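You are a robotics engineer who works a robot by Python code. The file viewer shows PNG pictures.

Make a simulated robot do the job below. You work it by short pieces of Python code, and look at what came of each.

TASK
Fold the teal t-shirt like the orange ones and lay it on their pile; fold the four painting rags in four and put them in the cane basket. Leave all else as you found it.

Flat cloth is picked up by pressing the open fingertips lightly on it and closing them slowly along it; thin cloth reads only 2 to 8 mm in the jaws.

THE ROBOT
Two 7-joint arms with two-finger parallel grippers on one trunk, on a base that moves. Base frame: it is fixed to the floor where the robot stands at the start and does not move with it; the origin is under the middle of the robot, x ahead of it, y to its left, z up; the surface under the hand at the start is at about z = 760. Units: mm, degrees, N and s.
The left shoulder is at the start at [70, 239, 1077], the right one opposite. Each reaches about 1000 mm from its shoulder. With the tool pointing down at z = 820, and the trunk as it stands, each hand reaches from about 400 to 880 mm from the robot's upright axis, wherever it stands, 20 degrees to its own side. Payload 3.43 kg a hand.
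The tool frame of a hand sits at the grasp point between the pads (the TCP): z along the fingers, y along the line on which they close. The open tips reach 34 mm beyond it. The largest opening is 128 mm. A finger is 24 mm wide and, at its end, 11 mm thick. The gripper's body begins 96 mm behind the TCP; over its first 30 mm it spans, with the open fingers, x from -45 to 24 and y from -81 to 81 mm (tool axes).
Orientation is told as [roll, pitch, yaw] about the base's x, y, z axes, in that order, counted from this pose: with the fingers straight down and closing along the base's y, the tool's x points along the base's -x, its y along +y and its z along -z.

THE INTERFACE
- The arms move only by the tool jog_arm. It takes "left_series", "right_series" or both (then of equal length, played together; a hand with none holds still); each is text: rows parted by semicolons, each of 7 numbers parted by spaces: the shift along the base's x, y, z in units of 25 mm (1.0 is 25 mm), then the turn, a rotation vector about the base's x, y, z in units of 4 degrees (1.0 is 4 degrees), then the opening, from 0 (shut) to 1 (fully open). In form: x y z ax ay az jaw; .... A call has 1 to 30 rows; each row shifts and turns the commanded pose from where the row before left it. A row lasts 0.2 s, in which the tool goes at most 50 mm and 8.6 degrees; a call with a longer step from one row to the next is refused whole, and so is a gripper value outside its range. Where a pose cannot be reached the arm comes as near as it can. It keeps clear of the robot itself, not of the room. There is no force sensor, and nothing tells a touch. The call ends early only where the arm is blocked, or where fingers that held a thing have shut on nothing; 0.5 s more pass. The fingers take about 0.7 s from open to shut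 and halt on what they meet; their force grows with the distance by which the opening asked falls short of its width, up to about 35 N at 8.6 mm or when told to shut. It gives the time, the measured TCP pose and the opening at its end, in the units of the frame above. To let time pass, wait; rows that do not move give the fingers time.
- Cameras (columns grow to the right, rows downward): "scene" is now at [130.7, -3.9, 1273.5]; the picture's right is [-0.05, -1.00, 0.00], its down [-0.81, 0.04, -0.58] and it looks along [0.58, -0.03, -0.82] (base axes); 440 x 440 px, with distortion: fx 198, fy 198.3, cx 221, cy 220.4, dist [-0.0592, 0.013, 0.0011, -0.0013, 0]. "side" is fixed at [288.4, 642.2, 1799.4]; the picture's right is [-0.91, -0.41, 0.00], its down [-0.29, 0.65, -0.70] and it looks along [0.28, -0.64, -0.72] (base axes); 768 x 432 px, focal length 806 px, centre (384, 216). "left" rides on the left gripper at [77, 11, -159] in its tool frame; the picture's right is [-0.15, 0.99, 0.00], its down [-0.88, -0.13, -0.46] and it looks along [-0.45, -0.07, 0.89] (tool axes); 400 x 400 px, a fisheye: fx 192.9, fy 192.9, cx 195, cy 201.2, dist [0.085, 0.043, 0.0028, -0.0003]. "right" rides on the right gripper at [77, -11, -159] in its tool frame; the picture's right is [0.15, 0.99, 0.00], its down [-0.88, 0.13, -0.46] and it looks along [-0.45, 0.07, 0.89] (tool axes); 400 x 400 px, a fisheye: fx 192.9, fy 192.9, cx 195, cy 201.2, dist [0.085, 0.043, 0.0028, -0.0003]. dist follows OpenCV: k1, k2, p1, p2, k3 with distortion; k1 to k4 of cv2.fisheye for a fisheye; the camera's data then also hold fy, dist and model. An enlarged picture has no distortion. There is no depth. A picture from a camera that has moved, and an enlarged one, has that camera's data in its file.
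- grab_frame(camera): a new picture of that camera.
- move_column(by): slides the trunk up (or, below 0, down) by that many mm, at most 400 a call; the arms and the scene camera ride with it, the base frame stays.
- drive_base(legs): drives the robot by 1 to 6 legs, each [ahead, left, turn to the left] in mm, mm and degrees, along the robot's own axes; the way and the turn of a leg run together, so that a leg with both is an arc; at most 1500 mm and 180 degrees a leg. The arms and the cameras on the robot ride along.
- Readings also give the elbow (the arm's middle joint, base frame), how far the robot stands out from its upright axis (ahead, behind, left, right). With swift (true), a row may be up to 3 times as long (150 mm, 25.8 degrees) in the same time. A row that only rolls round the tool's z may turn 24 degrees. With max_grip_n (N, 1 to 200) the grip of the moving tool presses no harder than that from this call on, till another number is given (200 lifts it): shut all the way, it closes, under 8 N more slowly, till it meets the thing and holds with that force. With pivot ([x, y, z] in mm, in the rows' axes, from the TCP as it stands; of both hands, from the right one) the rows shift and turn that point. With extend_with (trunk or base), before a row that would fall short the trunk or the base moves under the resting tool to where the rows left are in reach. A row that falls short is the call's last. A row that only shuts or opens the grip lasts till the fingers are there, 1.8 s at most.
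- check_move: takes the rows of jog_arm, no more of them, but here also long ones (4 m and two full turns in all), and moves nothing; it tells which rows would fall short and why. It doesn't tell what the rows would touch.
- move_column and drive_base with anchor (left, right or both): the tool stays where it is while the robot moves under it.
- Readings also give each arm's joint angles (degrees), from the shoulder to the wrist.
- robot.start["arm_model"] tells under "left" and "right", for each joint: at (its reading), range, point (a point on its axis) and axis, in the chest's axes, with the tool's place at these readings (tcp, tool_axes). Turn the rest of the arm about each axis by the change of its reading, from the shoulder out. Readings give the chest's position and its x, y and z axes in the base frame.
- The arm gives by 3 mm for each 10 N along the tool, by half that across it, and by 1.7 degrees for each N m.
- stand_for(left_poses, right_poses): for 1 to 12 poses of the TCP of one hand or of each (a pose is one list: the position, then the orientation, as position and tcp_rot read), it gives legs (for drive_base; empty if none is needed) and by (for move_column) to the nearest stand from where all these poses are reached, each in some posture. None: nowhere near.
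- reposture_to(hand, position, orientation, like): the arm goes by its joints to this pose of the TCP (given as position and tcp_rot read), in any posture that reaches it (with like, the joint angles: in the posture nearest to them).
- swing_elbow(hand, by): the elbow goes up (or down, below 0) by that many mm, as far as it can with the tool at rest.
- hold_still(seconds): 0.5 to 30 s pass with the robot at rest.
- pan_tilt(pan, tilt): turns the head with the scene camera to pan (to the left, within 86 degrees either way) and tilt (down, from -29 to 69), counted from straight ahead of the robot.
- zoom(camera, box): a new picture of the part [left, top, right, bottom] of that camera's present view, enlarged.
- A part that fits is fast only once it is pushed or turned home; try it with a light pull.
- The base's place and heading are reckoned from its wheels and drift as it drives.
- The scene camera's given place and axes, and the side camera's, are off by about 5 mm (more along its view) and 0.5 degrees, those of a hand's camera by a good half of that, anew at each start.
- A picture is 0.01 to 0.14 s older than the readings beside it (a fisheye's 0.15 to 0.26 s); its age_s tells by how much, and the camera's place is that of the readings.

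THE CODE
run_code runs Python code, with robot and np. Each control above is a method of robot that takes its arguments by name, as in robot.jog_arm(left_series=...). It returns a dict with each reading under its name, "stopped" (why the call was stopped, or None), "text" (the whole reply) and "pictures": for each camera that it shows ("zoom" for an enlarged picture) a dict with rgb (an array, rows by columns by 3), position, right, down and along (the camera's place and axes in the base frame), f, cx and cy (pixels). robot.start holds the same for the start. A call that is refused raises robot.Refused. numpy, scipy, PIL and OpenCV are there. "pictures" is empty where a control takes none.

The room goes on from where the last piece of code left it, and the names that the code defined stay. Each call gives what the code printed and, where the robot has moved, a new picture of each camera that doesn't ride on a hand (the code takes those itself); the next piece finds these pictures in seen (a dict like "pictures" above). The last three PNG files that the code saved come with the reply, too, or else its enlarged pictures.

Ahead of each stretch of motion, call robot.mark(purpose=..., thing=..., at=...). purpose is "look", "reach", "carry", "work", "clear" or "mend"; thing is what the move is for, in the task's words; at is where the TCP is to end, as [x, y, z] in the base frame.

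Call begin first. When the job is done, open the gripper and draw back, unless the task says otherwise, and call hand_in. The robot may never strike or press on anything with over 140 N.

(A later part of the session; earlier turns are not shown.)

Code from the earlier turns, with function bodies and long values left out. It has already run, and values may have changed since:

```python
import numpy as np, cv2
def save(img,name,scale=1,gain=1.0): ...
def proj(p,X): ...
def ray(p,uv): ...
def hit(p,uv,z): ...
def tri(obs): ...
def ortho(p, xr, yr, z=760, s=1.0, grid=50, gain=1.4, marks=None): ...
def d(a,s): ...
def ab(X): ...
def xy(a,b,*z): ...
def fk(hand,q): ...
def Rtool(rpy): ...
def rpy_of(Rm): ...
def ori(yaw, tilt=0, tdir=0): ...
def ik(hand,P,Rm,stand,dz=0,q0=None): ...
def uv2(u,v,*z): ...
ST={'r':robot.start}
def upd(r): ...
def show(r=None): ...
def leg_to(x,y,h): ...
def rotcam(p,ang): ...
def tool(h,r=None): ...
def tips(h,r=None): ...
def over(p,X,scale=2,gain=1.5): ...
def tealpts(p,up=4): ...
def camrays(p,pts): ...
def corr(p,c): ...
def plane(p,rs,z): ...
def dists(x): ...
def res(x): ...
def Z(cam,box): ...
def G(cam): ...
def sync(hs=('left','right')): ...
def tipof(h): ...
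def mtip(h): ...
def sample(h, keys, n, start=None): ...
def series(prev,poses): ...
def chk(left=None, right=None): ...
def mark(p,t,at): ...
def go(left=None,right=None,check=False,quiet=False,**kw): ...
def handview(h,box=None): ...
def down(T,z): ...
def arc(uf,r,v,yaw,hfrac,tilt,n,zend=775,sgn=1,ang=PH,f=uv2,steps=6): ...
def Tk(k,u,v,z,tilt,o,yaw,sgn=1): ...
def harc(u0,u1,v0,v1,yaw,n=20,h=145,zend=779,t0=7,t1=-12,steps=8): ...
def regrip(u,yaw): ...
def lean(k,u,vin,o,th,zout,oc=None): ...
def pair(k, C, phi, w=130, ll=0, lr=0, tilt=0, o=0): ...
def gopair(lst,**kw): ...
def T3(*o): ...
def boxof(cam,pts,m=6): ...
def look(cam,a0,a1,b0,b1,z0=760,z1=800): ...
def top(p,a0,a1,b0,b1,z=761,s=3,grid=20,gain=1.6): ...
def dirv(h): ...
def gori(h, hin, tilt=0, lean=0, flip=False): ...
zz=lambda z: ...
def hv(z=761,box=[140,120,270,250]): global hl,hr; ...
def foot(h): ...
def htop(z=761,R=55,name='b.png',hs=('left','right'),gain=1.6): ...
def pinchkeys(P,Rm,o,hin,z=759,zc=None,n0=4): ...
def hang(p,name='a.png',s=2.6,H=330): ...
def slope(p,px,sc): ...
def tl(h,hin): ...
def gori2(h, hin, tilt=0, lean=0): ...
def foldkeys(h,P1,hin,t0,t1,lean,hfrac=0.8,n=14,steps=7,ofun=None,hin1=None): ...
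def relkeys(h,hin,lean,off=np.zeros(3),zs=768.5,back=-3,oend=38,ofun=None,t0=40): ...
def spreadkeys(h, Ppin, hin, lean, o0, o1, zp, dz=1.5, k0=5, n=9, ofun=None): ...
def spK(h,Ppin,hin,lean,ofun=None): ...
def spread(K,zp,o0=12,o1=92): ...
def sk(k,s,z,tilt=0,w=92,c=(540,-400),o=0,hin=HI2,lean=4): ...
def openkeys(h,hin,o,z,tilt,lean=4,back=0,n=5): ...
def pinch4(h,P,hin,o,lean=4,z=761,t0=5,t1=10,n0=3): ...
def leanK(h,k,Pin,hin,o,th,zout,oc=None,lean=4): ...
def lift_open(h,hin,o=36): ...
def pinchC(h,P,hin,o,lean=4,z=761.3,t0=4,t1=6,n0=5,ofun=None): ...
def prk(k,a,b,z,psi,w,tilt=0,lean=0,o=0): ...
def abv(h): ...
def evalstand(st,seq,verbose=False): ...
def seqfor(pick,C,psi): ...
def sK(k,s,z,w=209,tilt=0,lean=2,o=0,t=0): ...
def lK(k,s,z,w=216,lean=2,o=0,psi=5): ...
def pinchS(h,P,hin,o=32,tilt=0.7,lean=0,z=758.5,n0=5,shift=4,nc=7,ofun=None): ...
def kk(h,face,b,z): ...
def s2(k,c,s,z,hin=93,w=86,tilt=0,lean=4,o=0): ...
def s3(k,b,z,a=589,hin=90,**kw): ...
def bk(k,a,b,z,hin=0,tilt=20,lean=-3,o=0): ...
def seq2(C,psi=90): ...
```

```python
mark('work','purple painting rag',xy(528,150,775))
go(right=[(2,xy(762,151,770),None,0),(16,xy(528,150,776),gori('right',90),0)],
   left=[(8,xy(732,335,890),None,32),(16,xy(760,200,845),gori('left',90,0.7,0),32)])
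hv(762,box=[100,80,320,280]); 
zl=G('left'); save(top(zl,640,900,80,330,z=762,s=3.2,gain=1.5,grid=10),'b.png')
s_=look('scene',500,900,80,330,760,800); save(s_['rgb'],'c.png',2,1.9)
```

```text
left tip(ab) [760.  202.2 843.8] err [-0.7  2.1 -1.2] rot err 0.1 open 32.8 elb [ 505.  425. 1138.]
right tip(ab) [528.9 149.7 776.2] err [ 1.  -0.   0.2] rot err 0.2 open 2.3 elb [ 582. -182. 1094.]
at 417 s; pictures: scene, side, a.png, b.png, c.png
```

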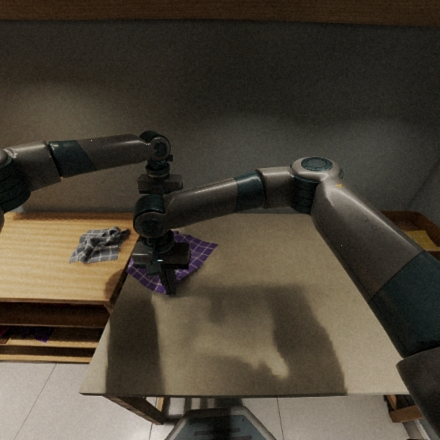

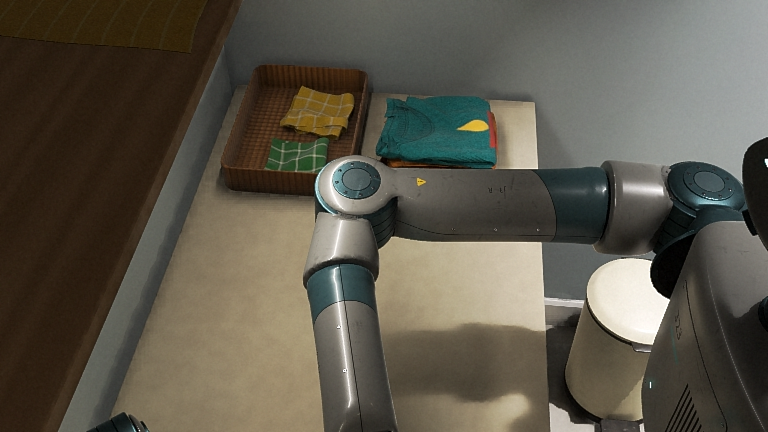

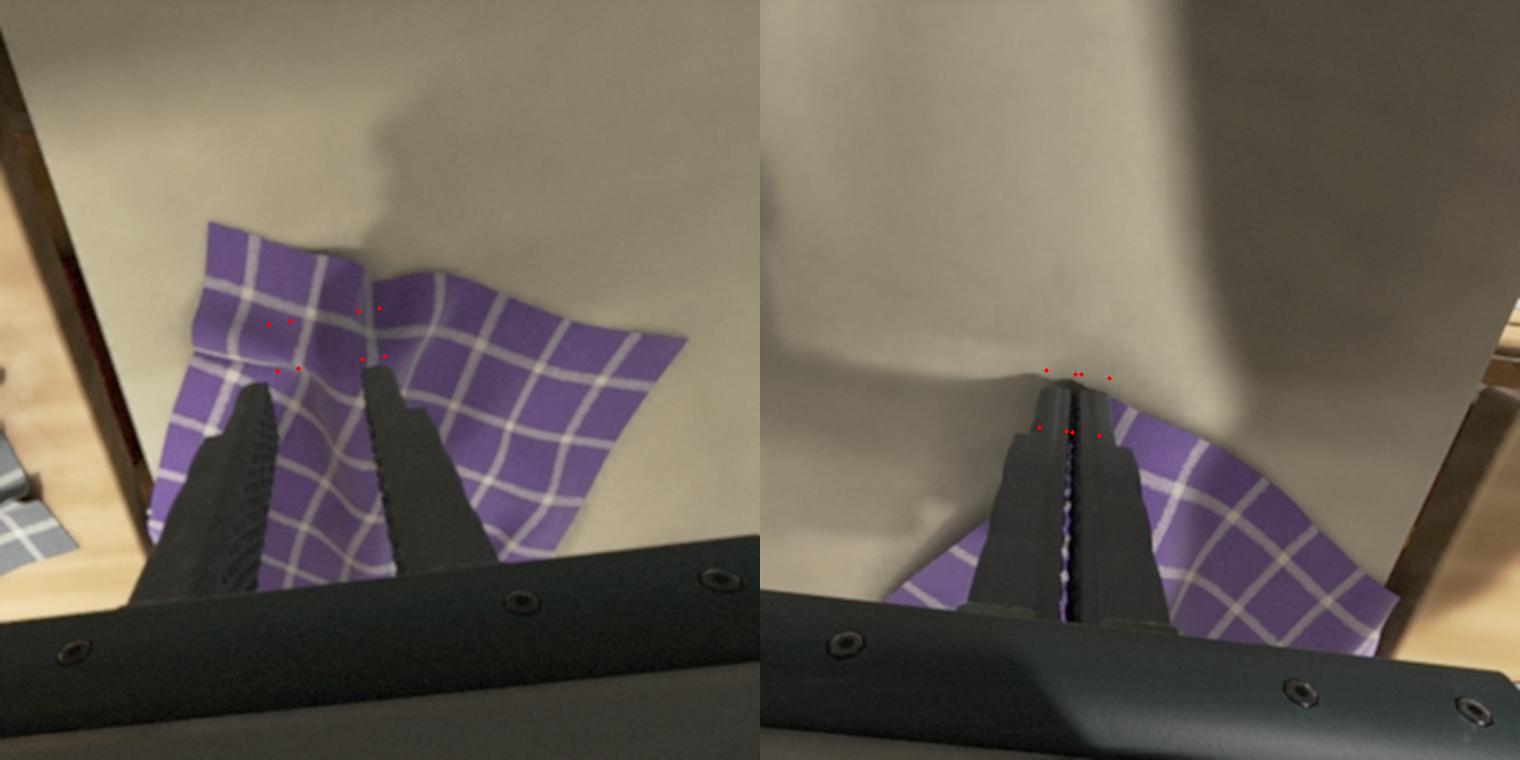

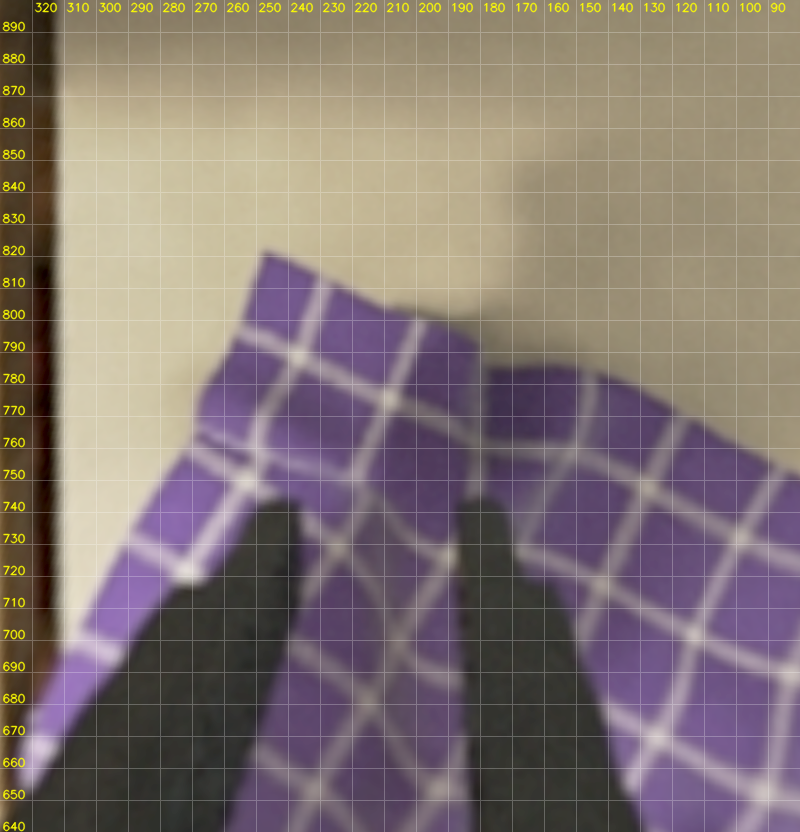

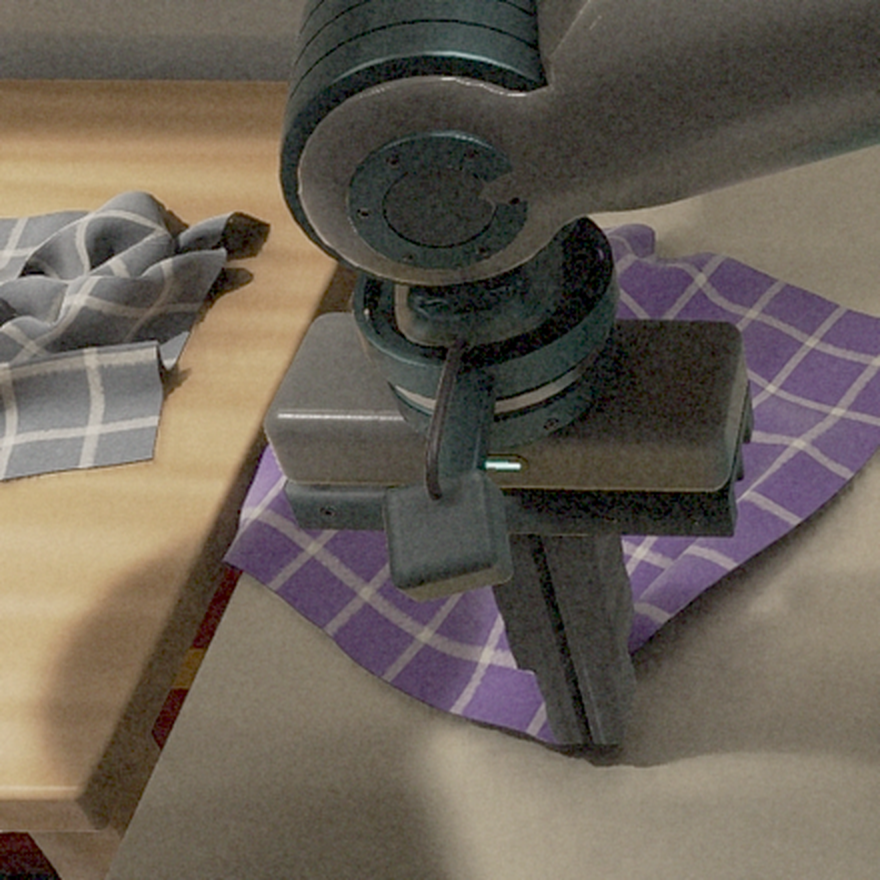

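```python
zl=look('left',680,780,0,110,760,770); save(top(zl,670,790,0,120,z=761.5,s=6,gain=1.5,grid=10),'a.png')
zs=look('scene',680,780,0,110,760,770); save(top(zs,670,790,0,120,z=761.5,s=6,gain=1.9,grid=10),'b.png')
S=go(left=[(10,xy(730,52,787),gori('left',68,0.7,0),32)],right=[(10,tipof('right'),gori('right',72,0,14),0)],check=True)
q,e,pl=ik('left',*S['left'][-1][:2],ST['r']['robot x, y, heading'],0,np.array(ST['r']['left_joint angles']))
q2,e2,pr=ik('right',*S['right'][-1][:2],ST['r']['robot x, y, heading'],0,np.array(ST['r']['right_joint angles']))
print(q.round(),e,q2.round(),e2); print([ab(p).round() for p in pl[3:]]); print([ab(p).round() for p in pr[3:]])
```

```text
rows 10
every row is in reach
[  95.   13. -101.   80.   97.  -81. -140.] 0.0002831270278245803 [  96.   -5. -101.  107.   83.  -87.  135.] 0.00107689012194847
[array([ 544.,  329., 1106.]), array([ 623.,  249., 1093.]), array([ 729.,   49., 1057.]), array([ 729.,   50., 1002.])]
[array([ 578., -140., 1112.]), array([ 562.,  -31., 1090.]), array([ 466.,  170., 1038.]), array([479., 166., 985.])]
at 417 s; pictures: scene, side, a.png, b.png
```

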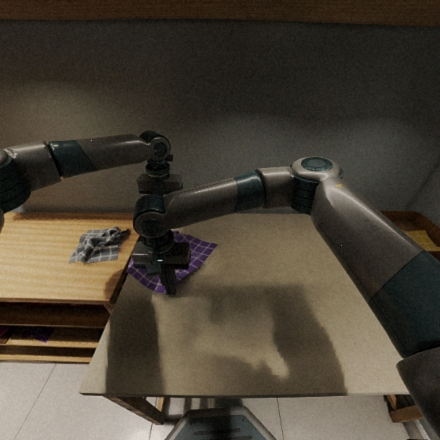

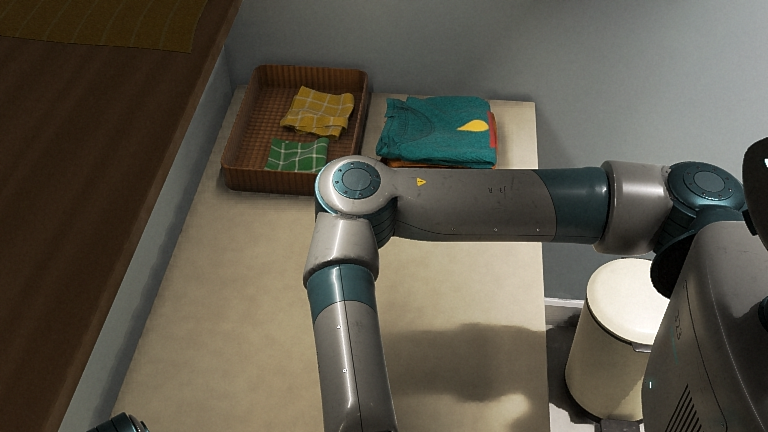

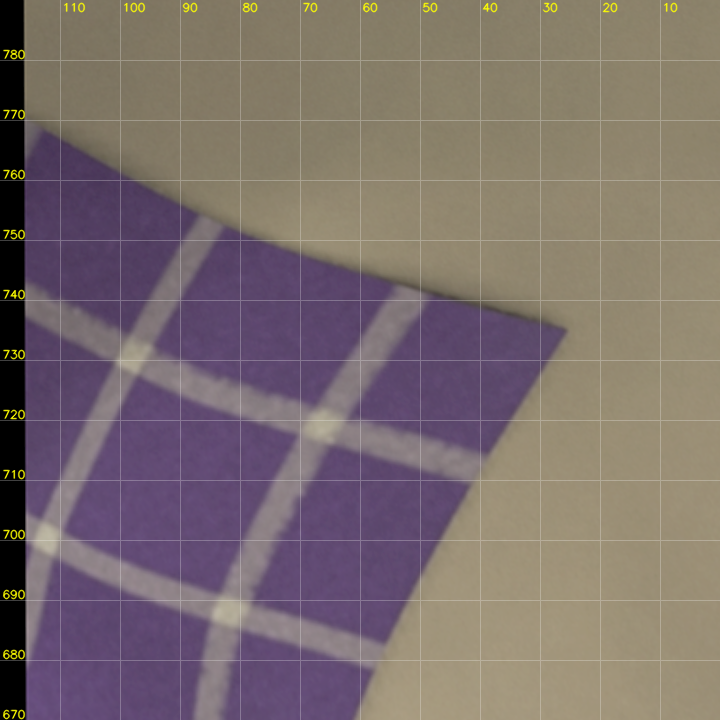

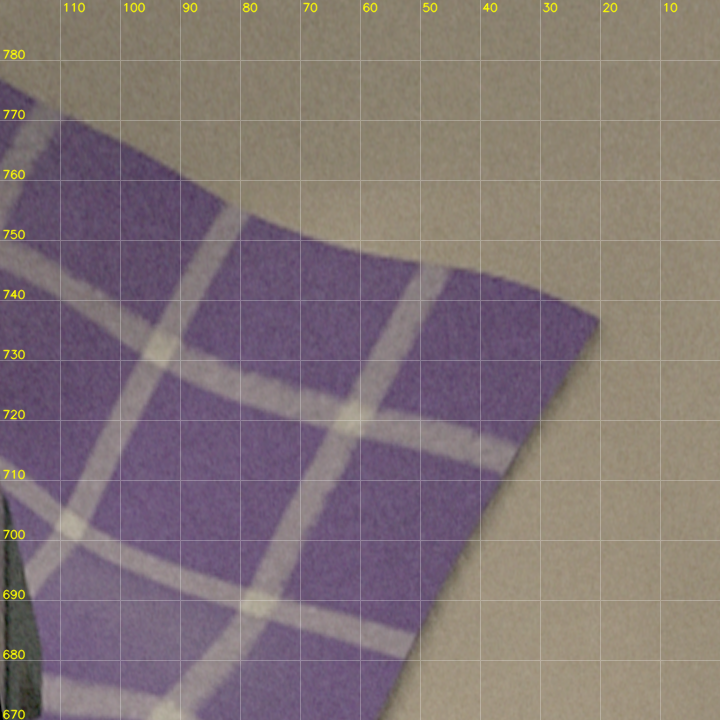

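```python
mark('reach','purple painting rag',xy(732,52,759))
P=xy(731.5,52.3)
r=go(left=[(6,xy(742,105,815),gori('left',72,0.7),32),(10,xy(731.5,52.3,780),gori('left',65,0.7),32)],right=[(8,tipof('right'),gori('right',76,0,8),0)])
hv(762,box=[130,100,280,250]); htop(761.5,R=45,hs=('left',))
```

```text
left tip(ab) [731.   53.4 779.2] err [-0.9  0.9 -0.8] rot err 0.2 open 32.8 elb [ 542.  329. 1104.]
right tip(ab) [528.9 149.7 776.2] err [ 1.  -0.   0.2] rot err 0.2 open 2.3 elb [ 577. -161. 1113.]
at 420 s; pictures: scene, side, a.png, b.png
```

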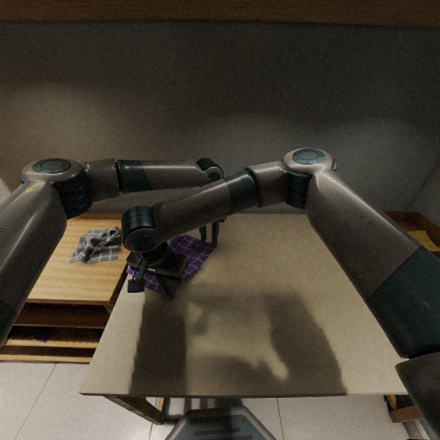

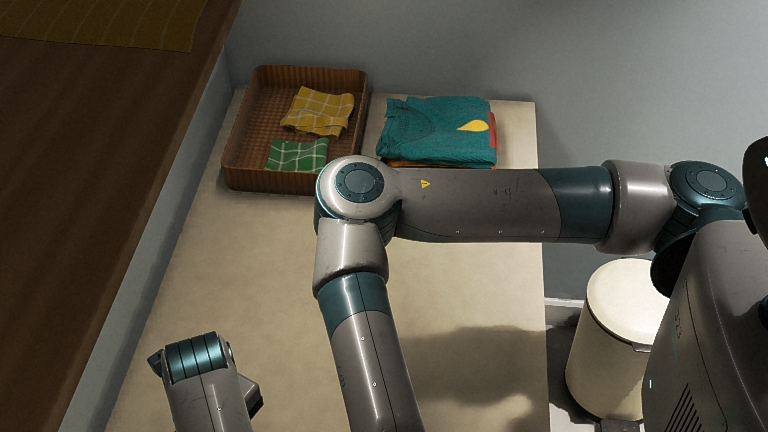

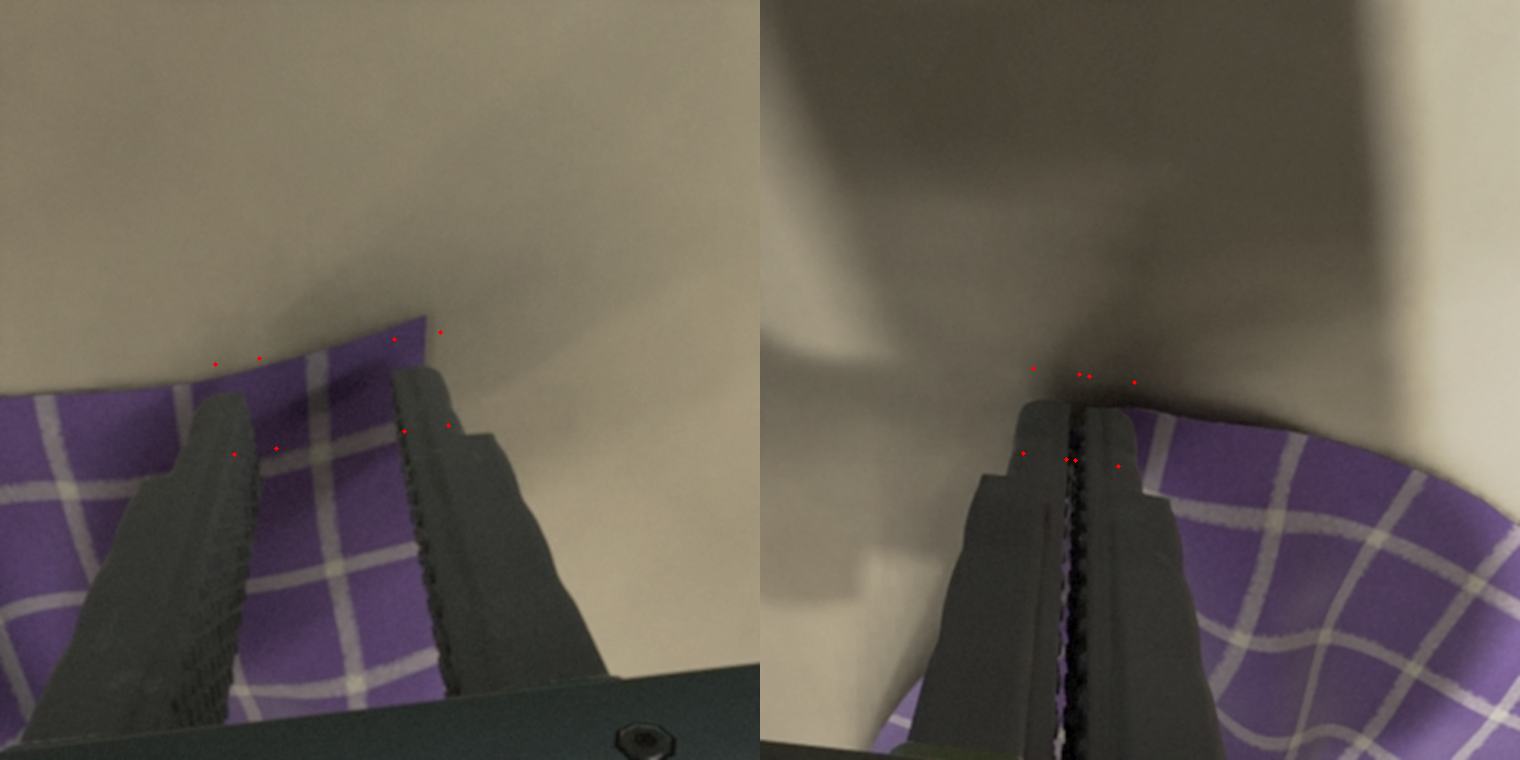

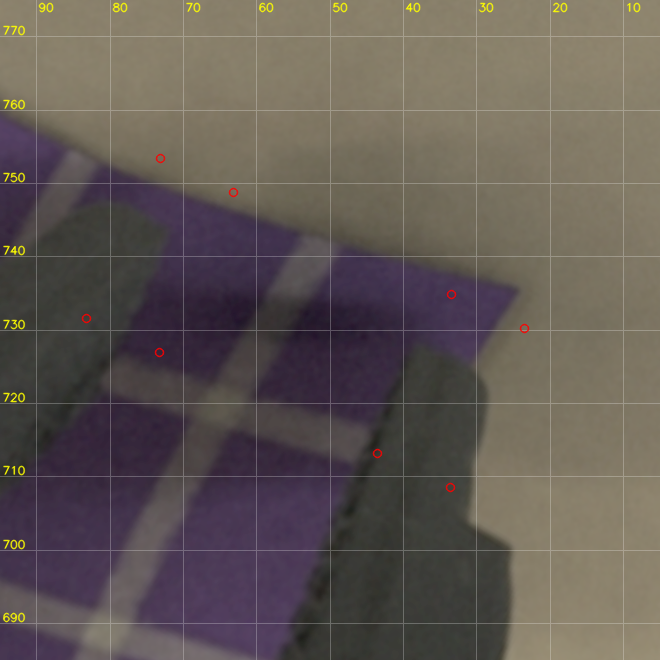

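```python
r=go(left=pinchS('left',xy(731,52.6),67,n0=3,shift=3))
hv(762,box=[150,130,250,230])
```

```text
left tip(ab) [731.6  54.6 761.6] err [-0.3 -0.9  3.1] rot err 0.4 open 2.4 elb [ 543.  329. 1091.]
at 423 s; pictures: scene, side, a.png
```

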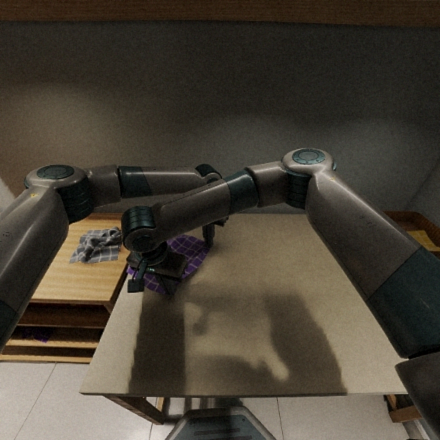

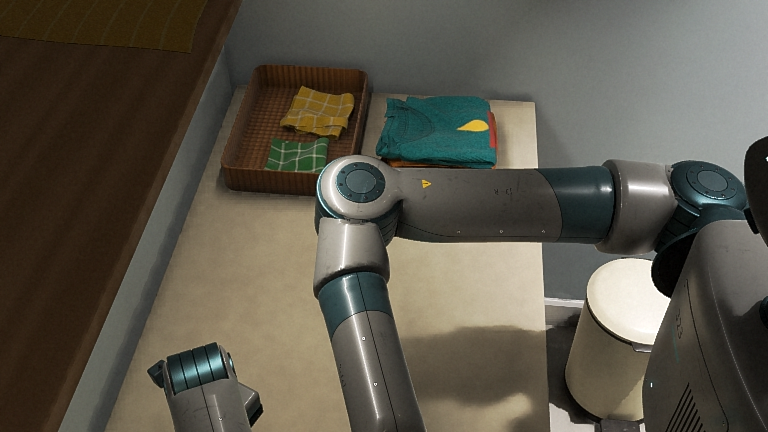

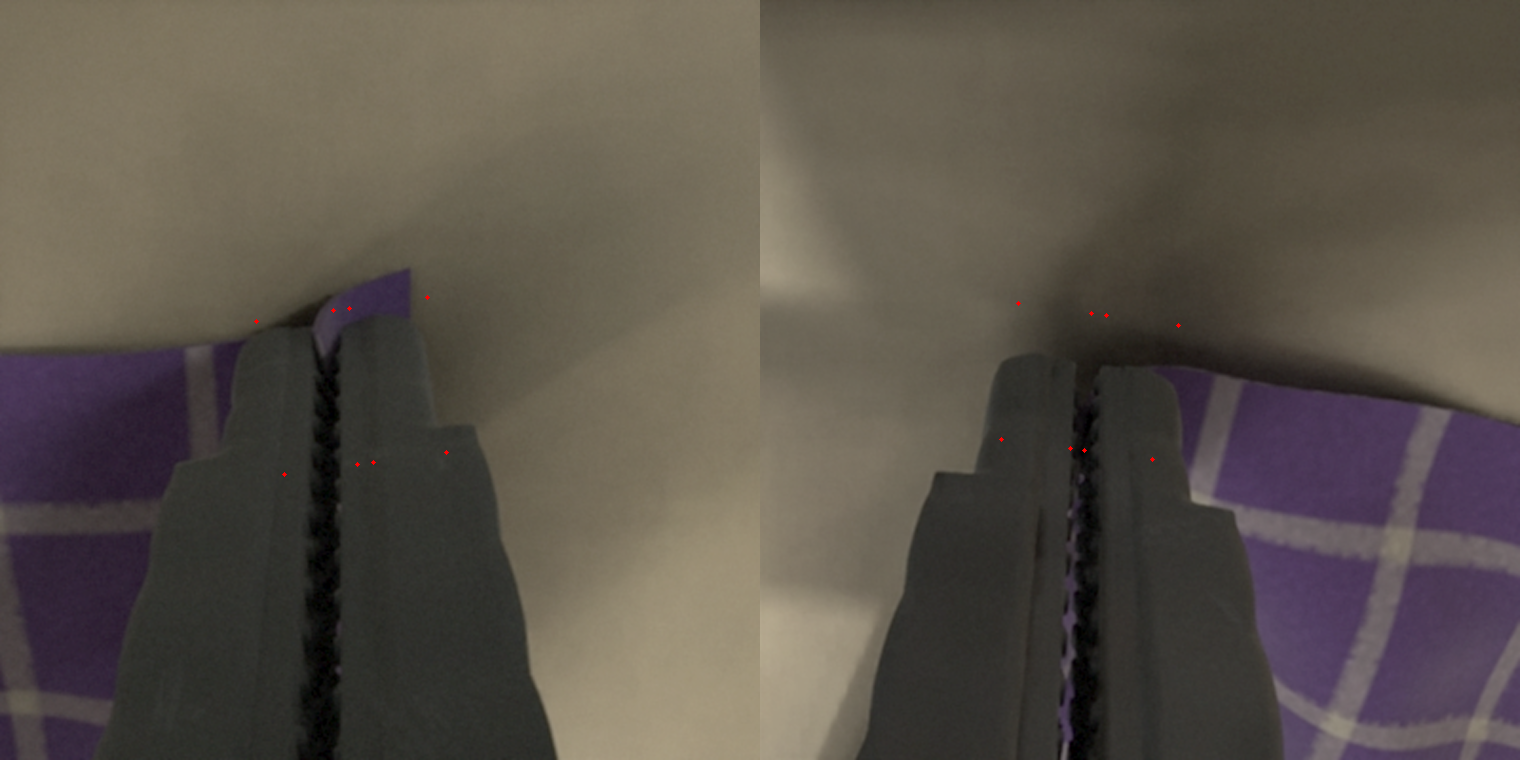

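```python
mark('work','purple painting rag',xy(700,15,1003))
gopair([prk(5,632,100,850,-8,226,lean=1),prk(11,650,75,950,28,228),prk(17,682,35,1005,64,229),prk(21,700,15,1004,90,230)])
s_=look('scene',660,740,-150,180,760,1020); hang(s_,'c.png')
hv(900,box=[130,110,270,250])
```

```text
left tip(ab) [ 700.2  132.2 1003.4] err [-0.5  2.2 -0.6] rot err 0.3 open 2.4 elb [ 479.  390. 1259.]
right tip(ab) [ 701.5 -100.  1004.1] err [1.4 0.5 0.1] rot err 0.2 open 2.3 elb [ 538. -387. 1198.]
w 232.19634115965997
at 430 s; pictures: scene, side, c.png, a.png
```

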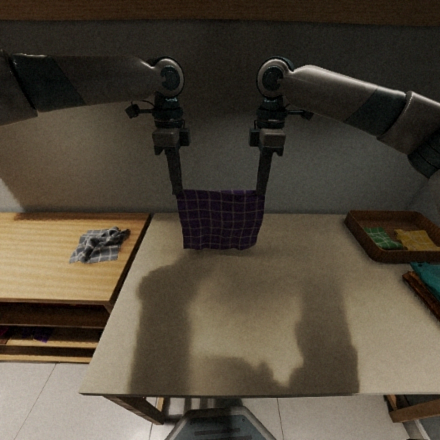

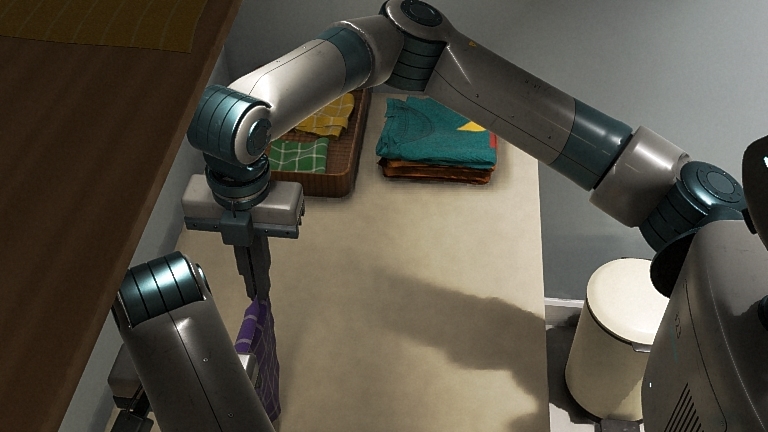

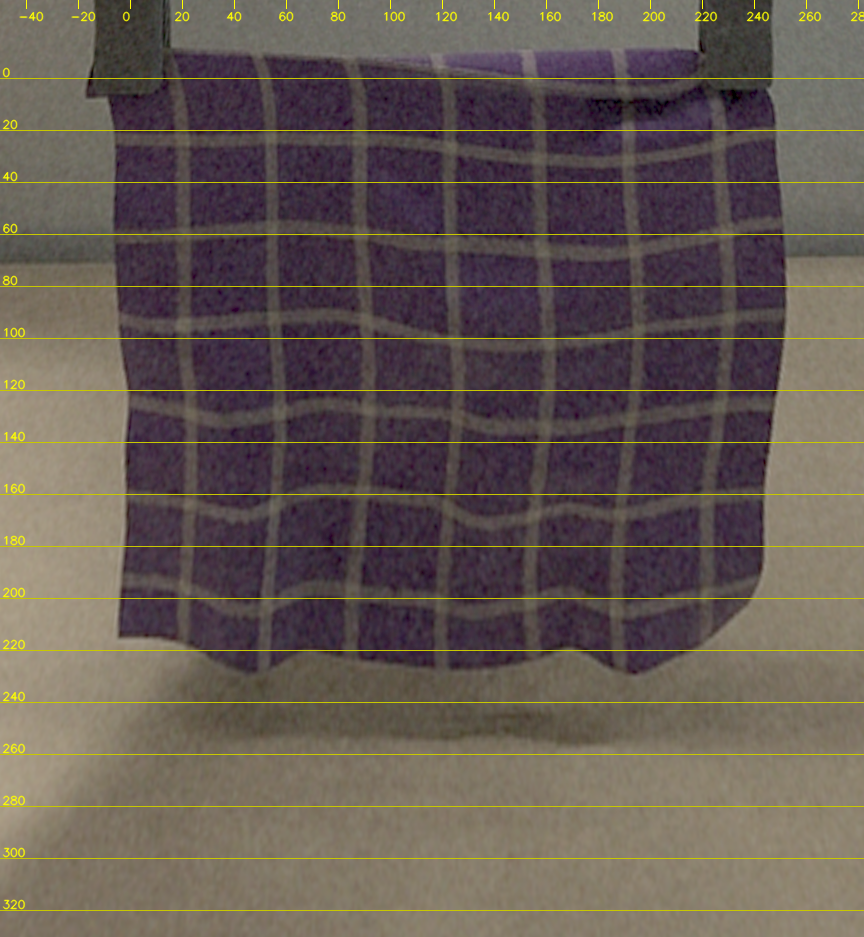

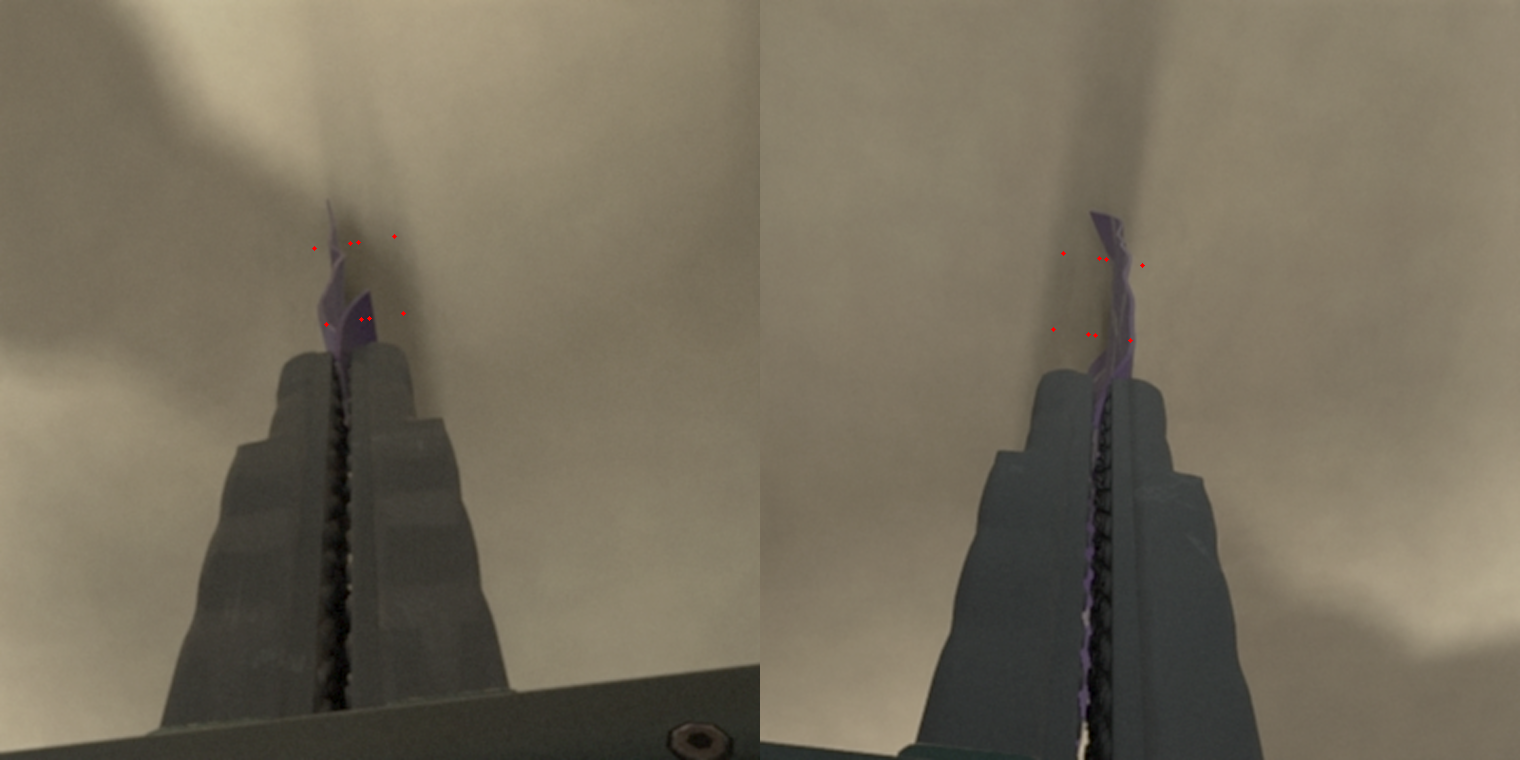

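```python
mark('work','purple painting rag',xy(540,15,856))
gopair([prk(3,678,15,983,90,231),prk(6,641,15,953,90,231),prk(10,590,15,906,90,231),prk(14,538,15,856,90,231)])
hl=look('left',530,720,50,200,760,770); hr=look('right',530,720,-170,-20,760,770)
save(np.hstack([top(hl,510,720,40,200,z=762,s=3.5,grid=10,gain=2),top(hr,510,720,-170,-10,z=762,s=3.5,grid=10,gain=2)]),'a.png')
s_=look('scene',510,720,-140,170,760,860); save(s_['rgb'],'b.png',scale=2,gain=2)
```

```text
left tip(ab) [537.4 133.2 855.7] err [-1.4  2.4 -0.3] rot err 0.2 open 2.4 elb [ 466.  450. 1222.]
right tip(ab) [ 538.4 -100.4  856.2] err [0.4 0.2 0.2] rot err 0.2 open 2.3 elb [ 531. -438. 1129.]
at 433 s; pictures: scene, side, a.png, b.png
```

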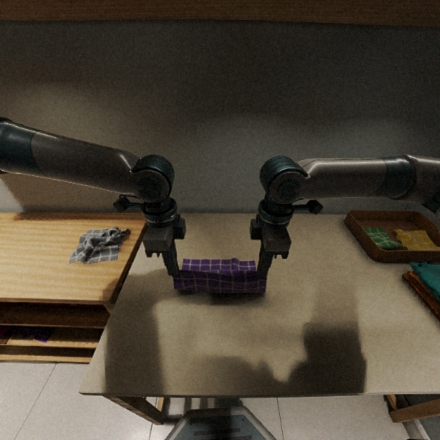

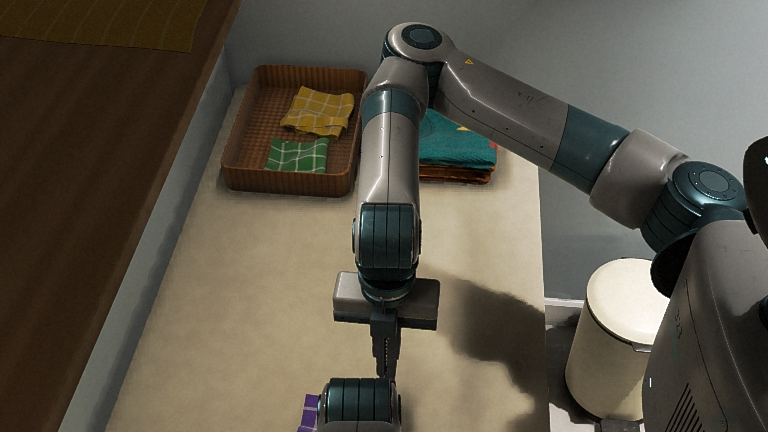

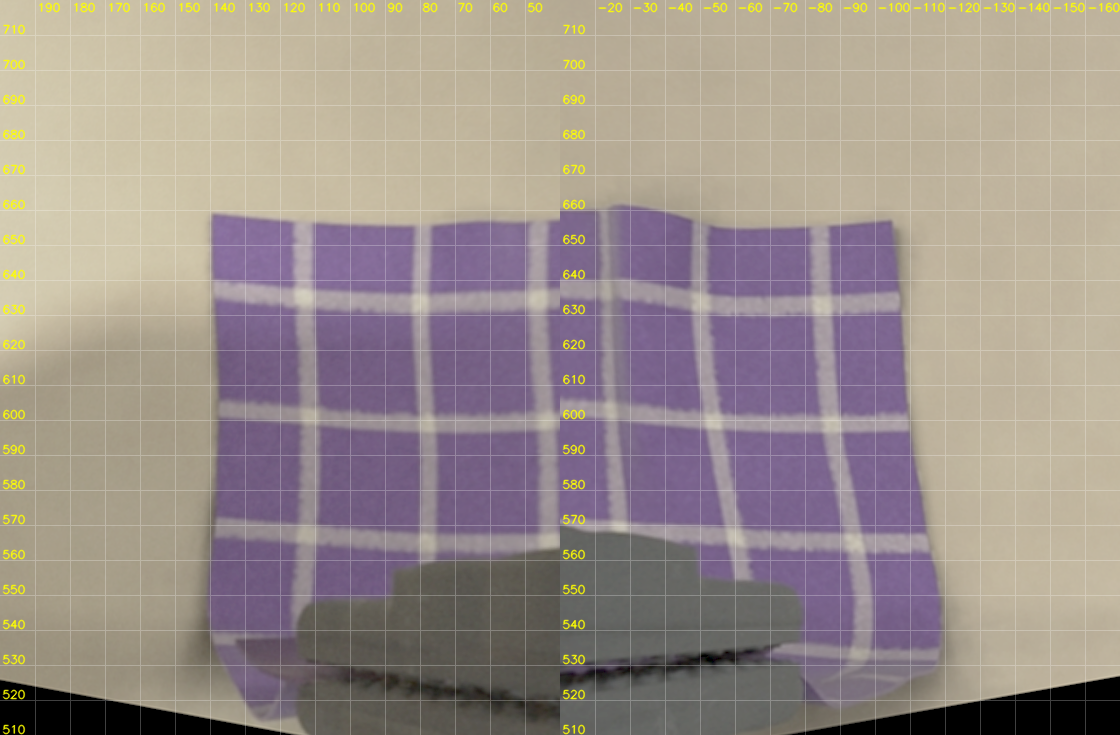

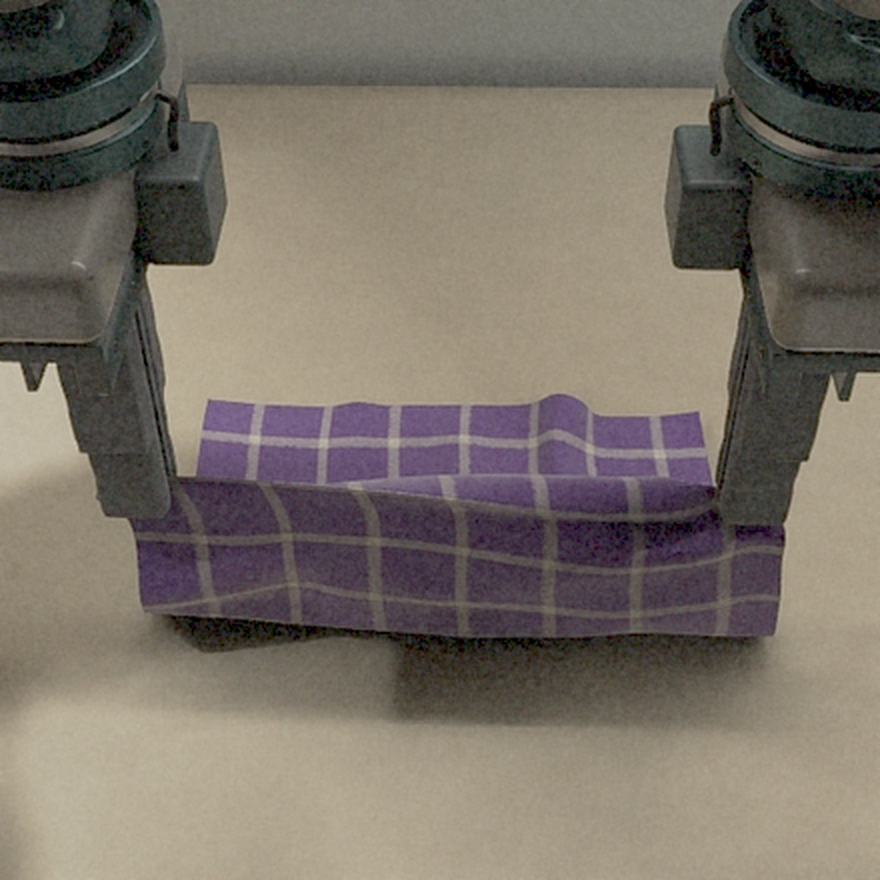

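```python
mark('work','purple painting rag',xy(615,15,762))
gopair([prk(3,558,15,840,90,231,tilt=-10),prk(6,582,15,809,90,231,tilt=-20),prk(9,602,15,783,90,231,tilt=-25),prk(11,612,15,771,90,231,tilt=-20),prk(15,615,15,763.5,90,231,tilt=0)])
hv(763,box=[130,100,280,250]); htop(763,R=55,gain=2)
```

```text
left tip(ab) [614.6 133.6 763.4] err [-1.4  2.8 -0.1] rot err 0.1 open 2.4 elb [ 499.  427. 1164.]
right tip(ab) [ 615.  -100.   763.7] err [-0.2  0.5  0.2] rot err 0.3 open 2.3 elb [ 541. -428. 1077.]
at 437 s; pictures: scene, side, a.png, b.png
```

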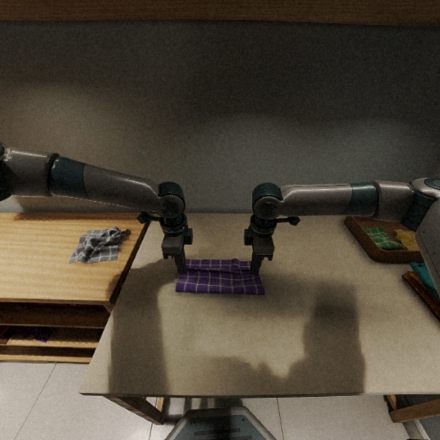

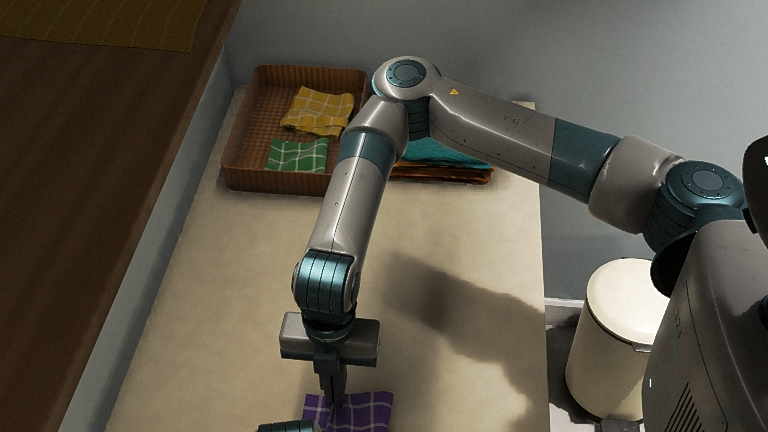

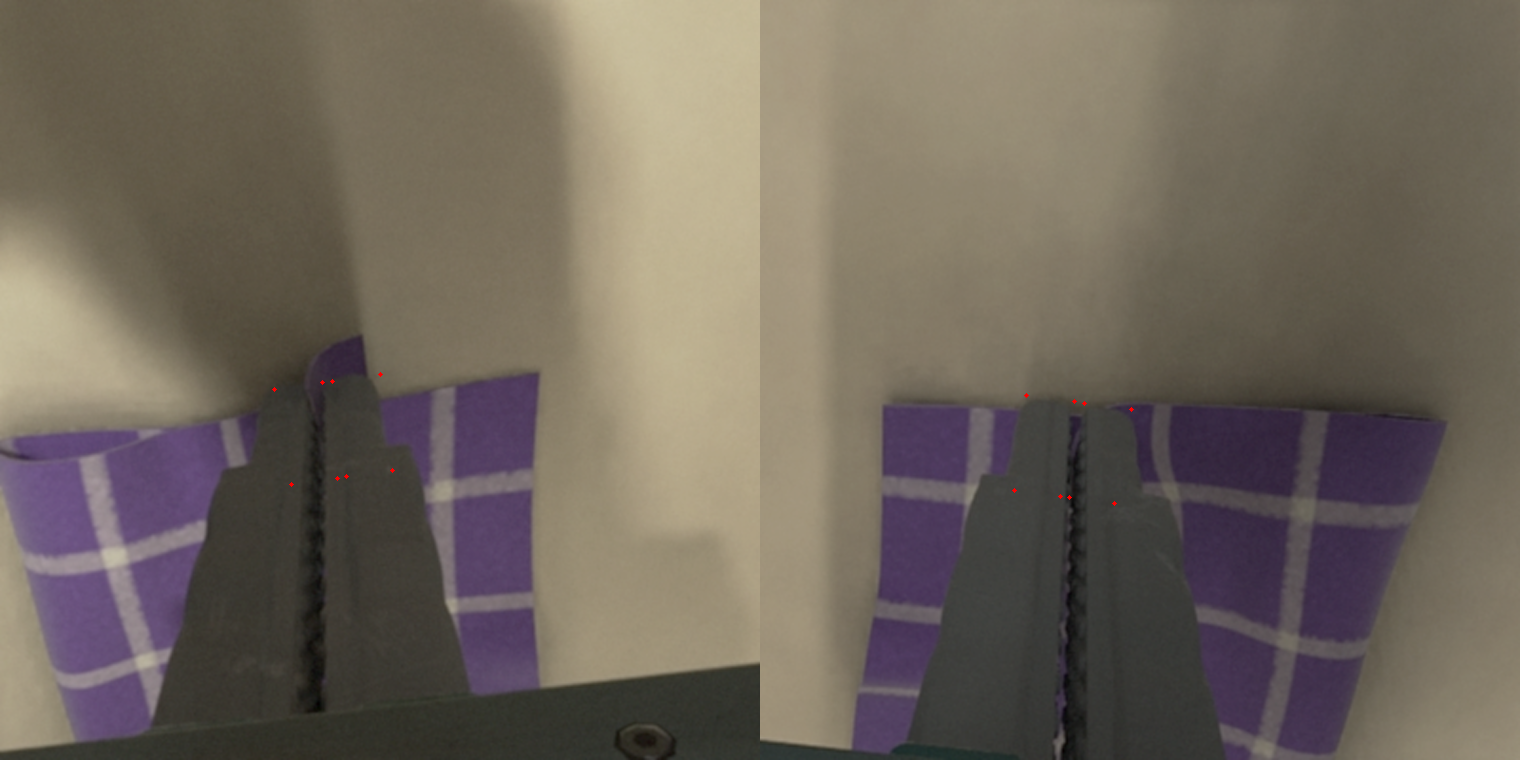

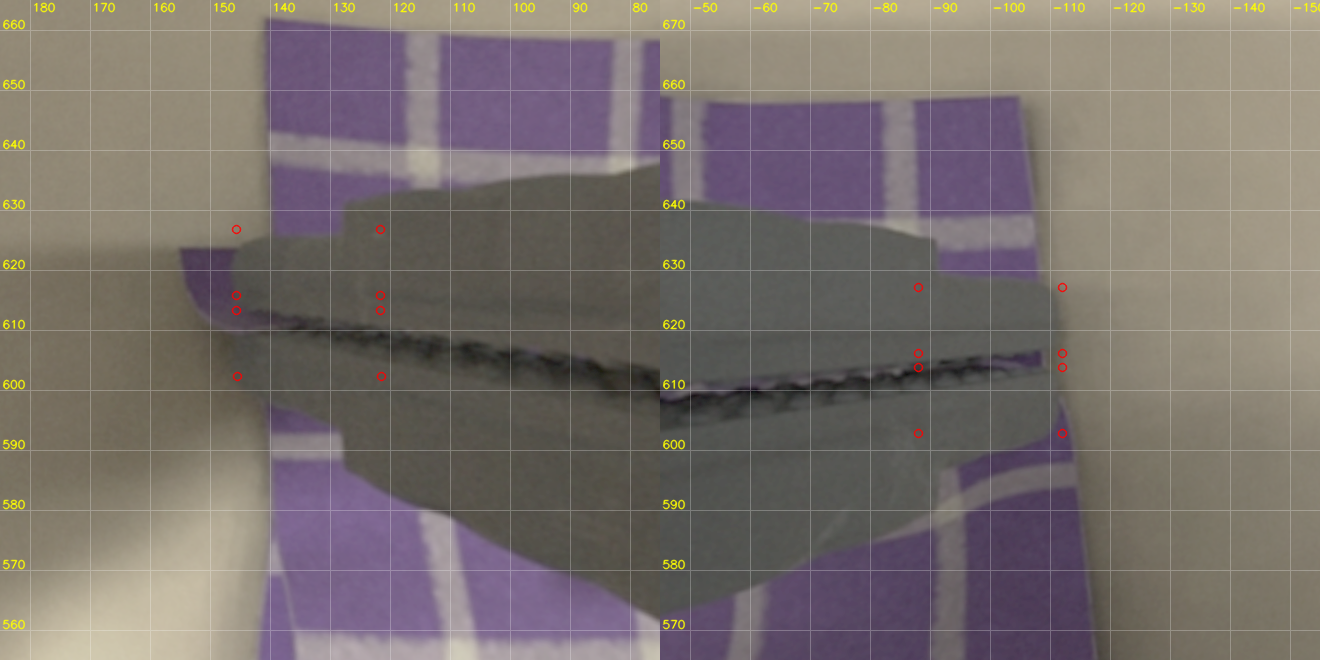

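```python
mark('clear','purple painting rag',xy(634,15,790))
gopair([prk(2,618.5,15,760.9,89.3,231),prk(3,618.5,15,760.7,89.3,231),prk(10,634,15,760.7,89.3,231,o=33),prk(11,634,15,761,89.3,231,o=33),prk(14,634,15,790,89.3,231,o=33)])
hv(763,box=[130,100,280,250])
s_=look('scene',510,690,-140,170,760,780); save(top(s_,500,700,-150,170,z=763,s=3,gain=2),'c.png'); htop(763,R=55,gain=2)
```

```text
left tip(ab) [634.8 132.9 789.5] err [-1.3  2.1 -0.5] rot err 0.2 open 32.6 elb [ 498.  422. 1178.]
right tip(ab) [ 632.9 -100.1  789.5] err [ 0.1  0.4 -0.5] rot err 0.1 open 33.4 elb [ 541. -427. 1091.]
at 441 s; pictures: scene, side, a.png, c.png, b.png
```

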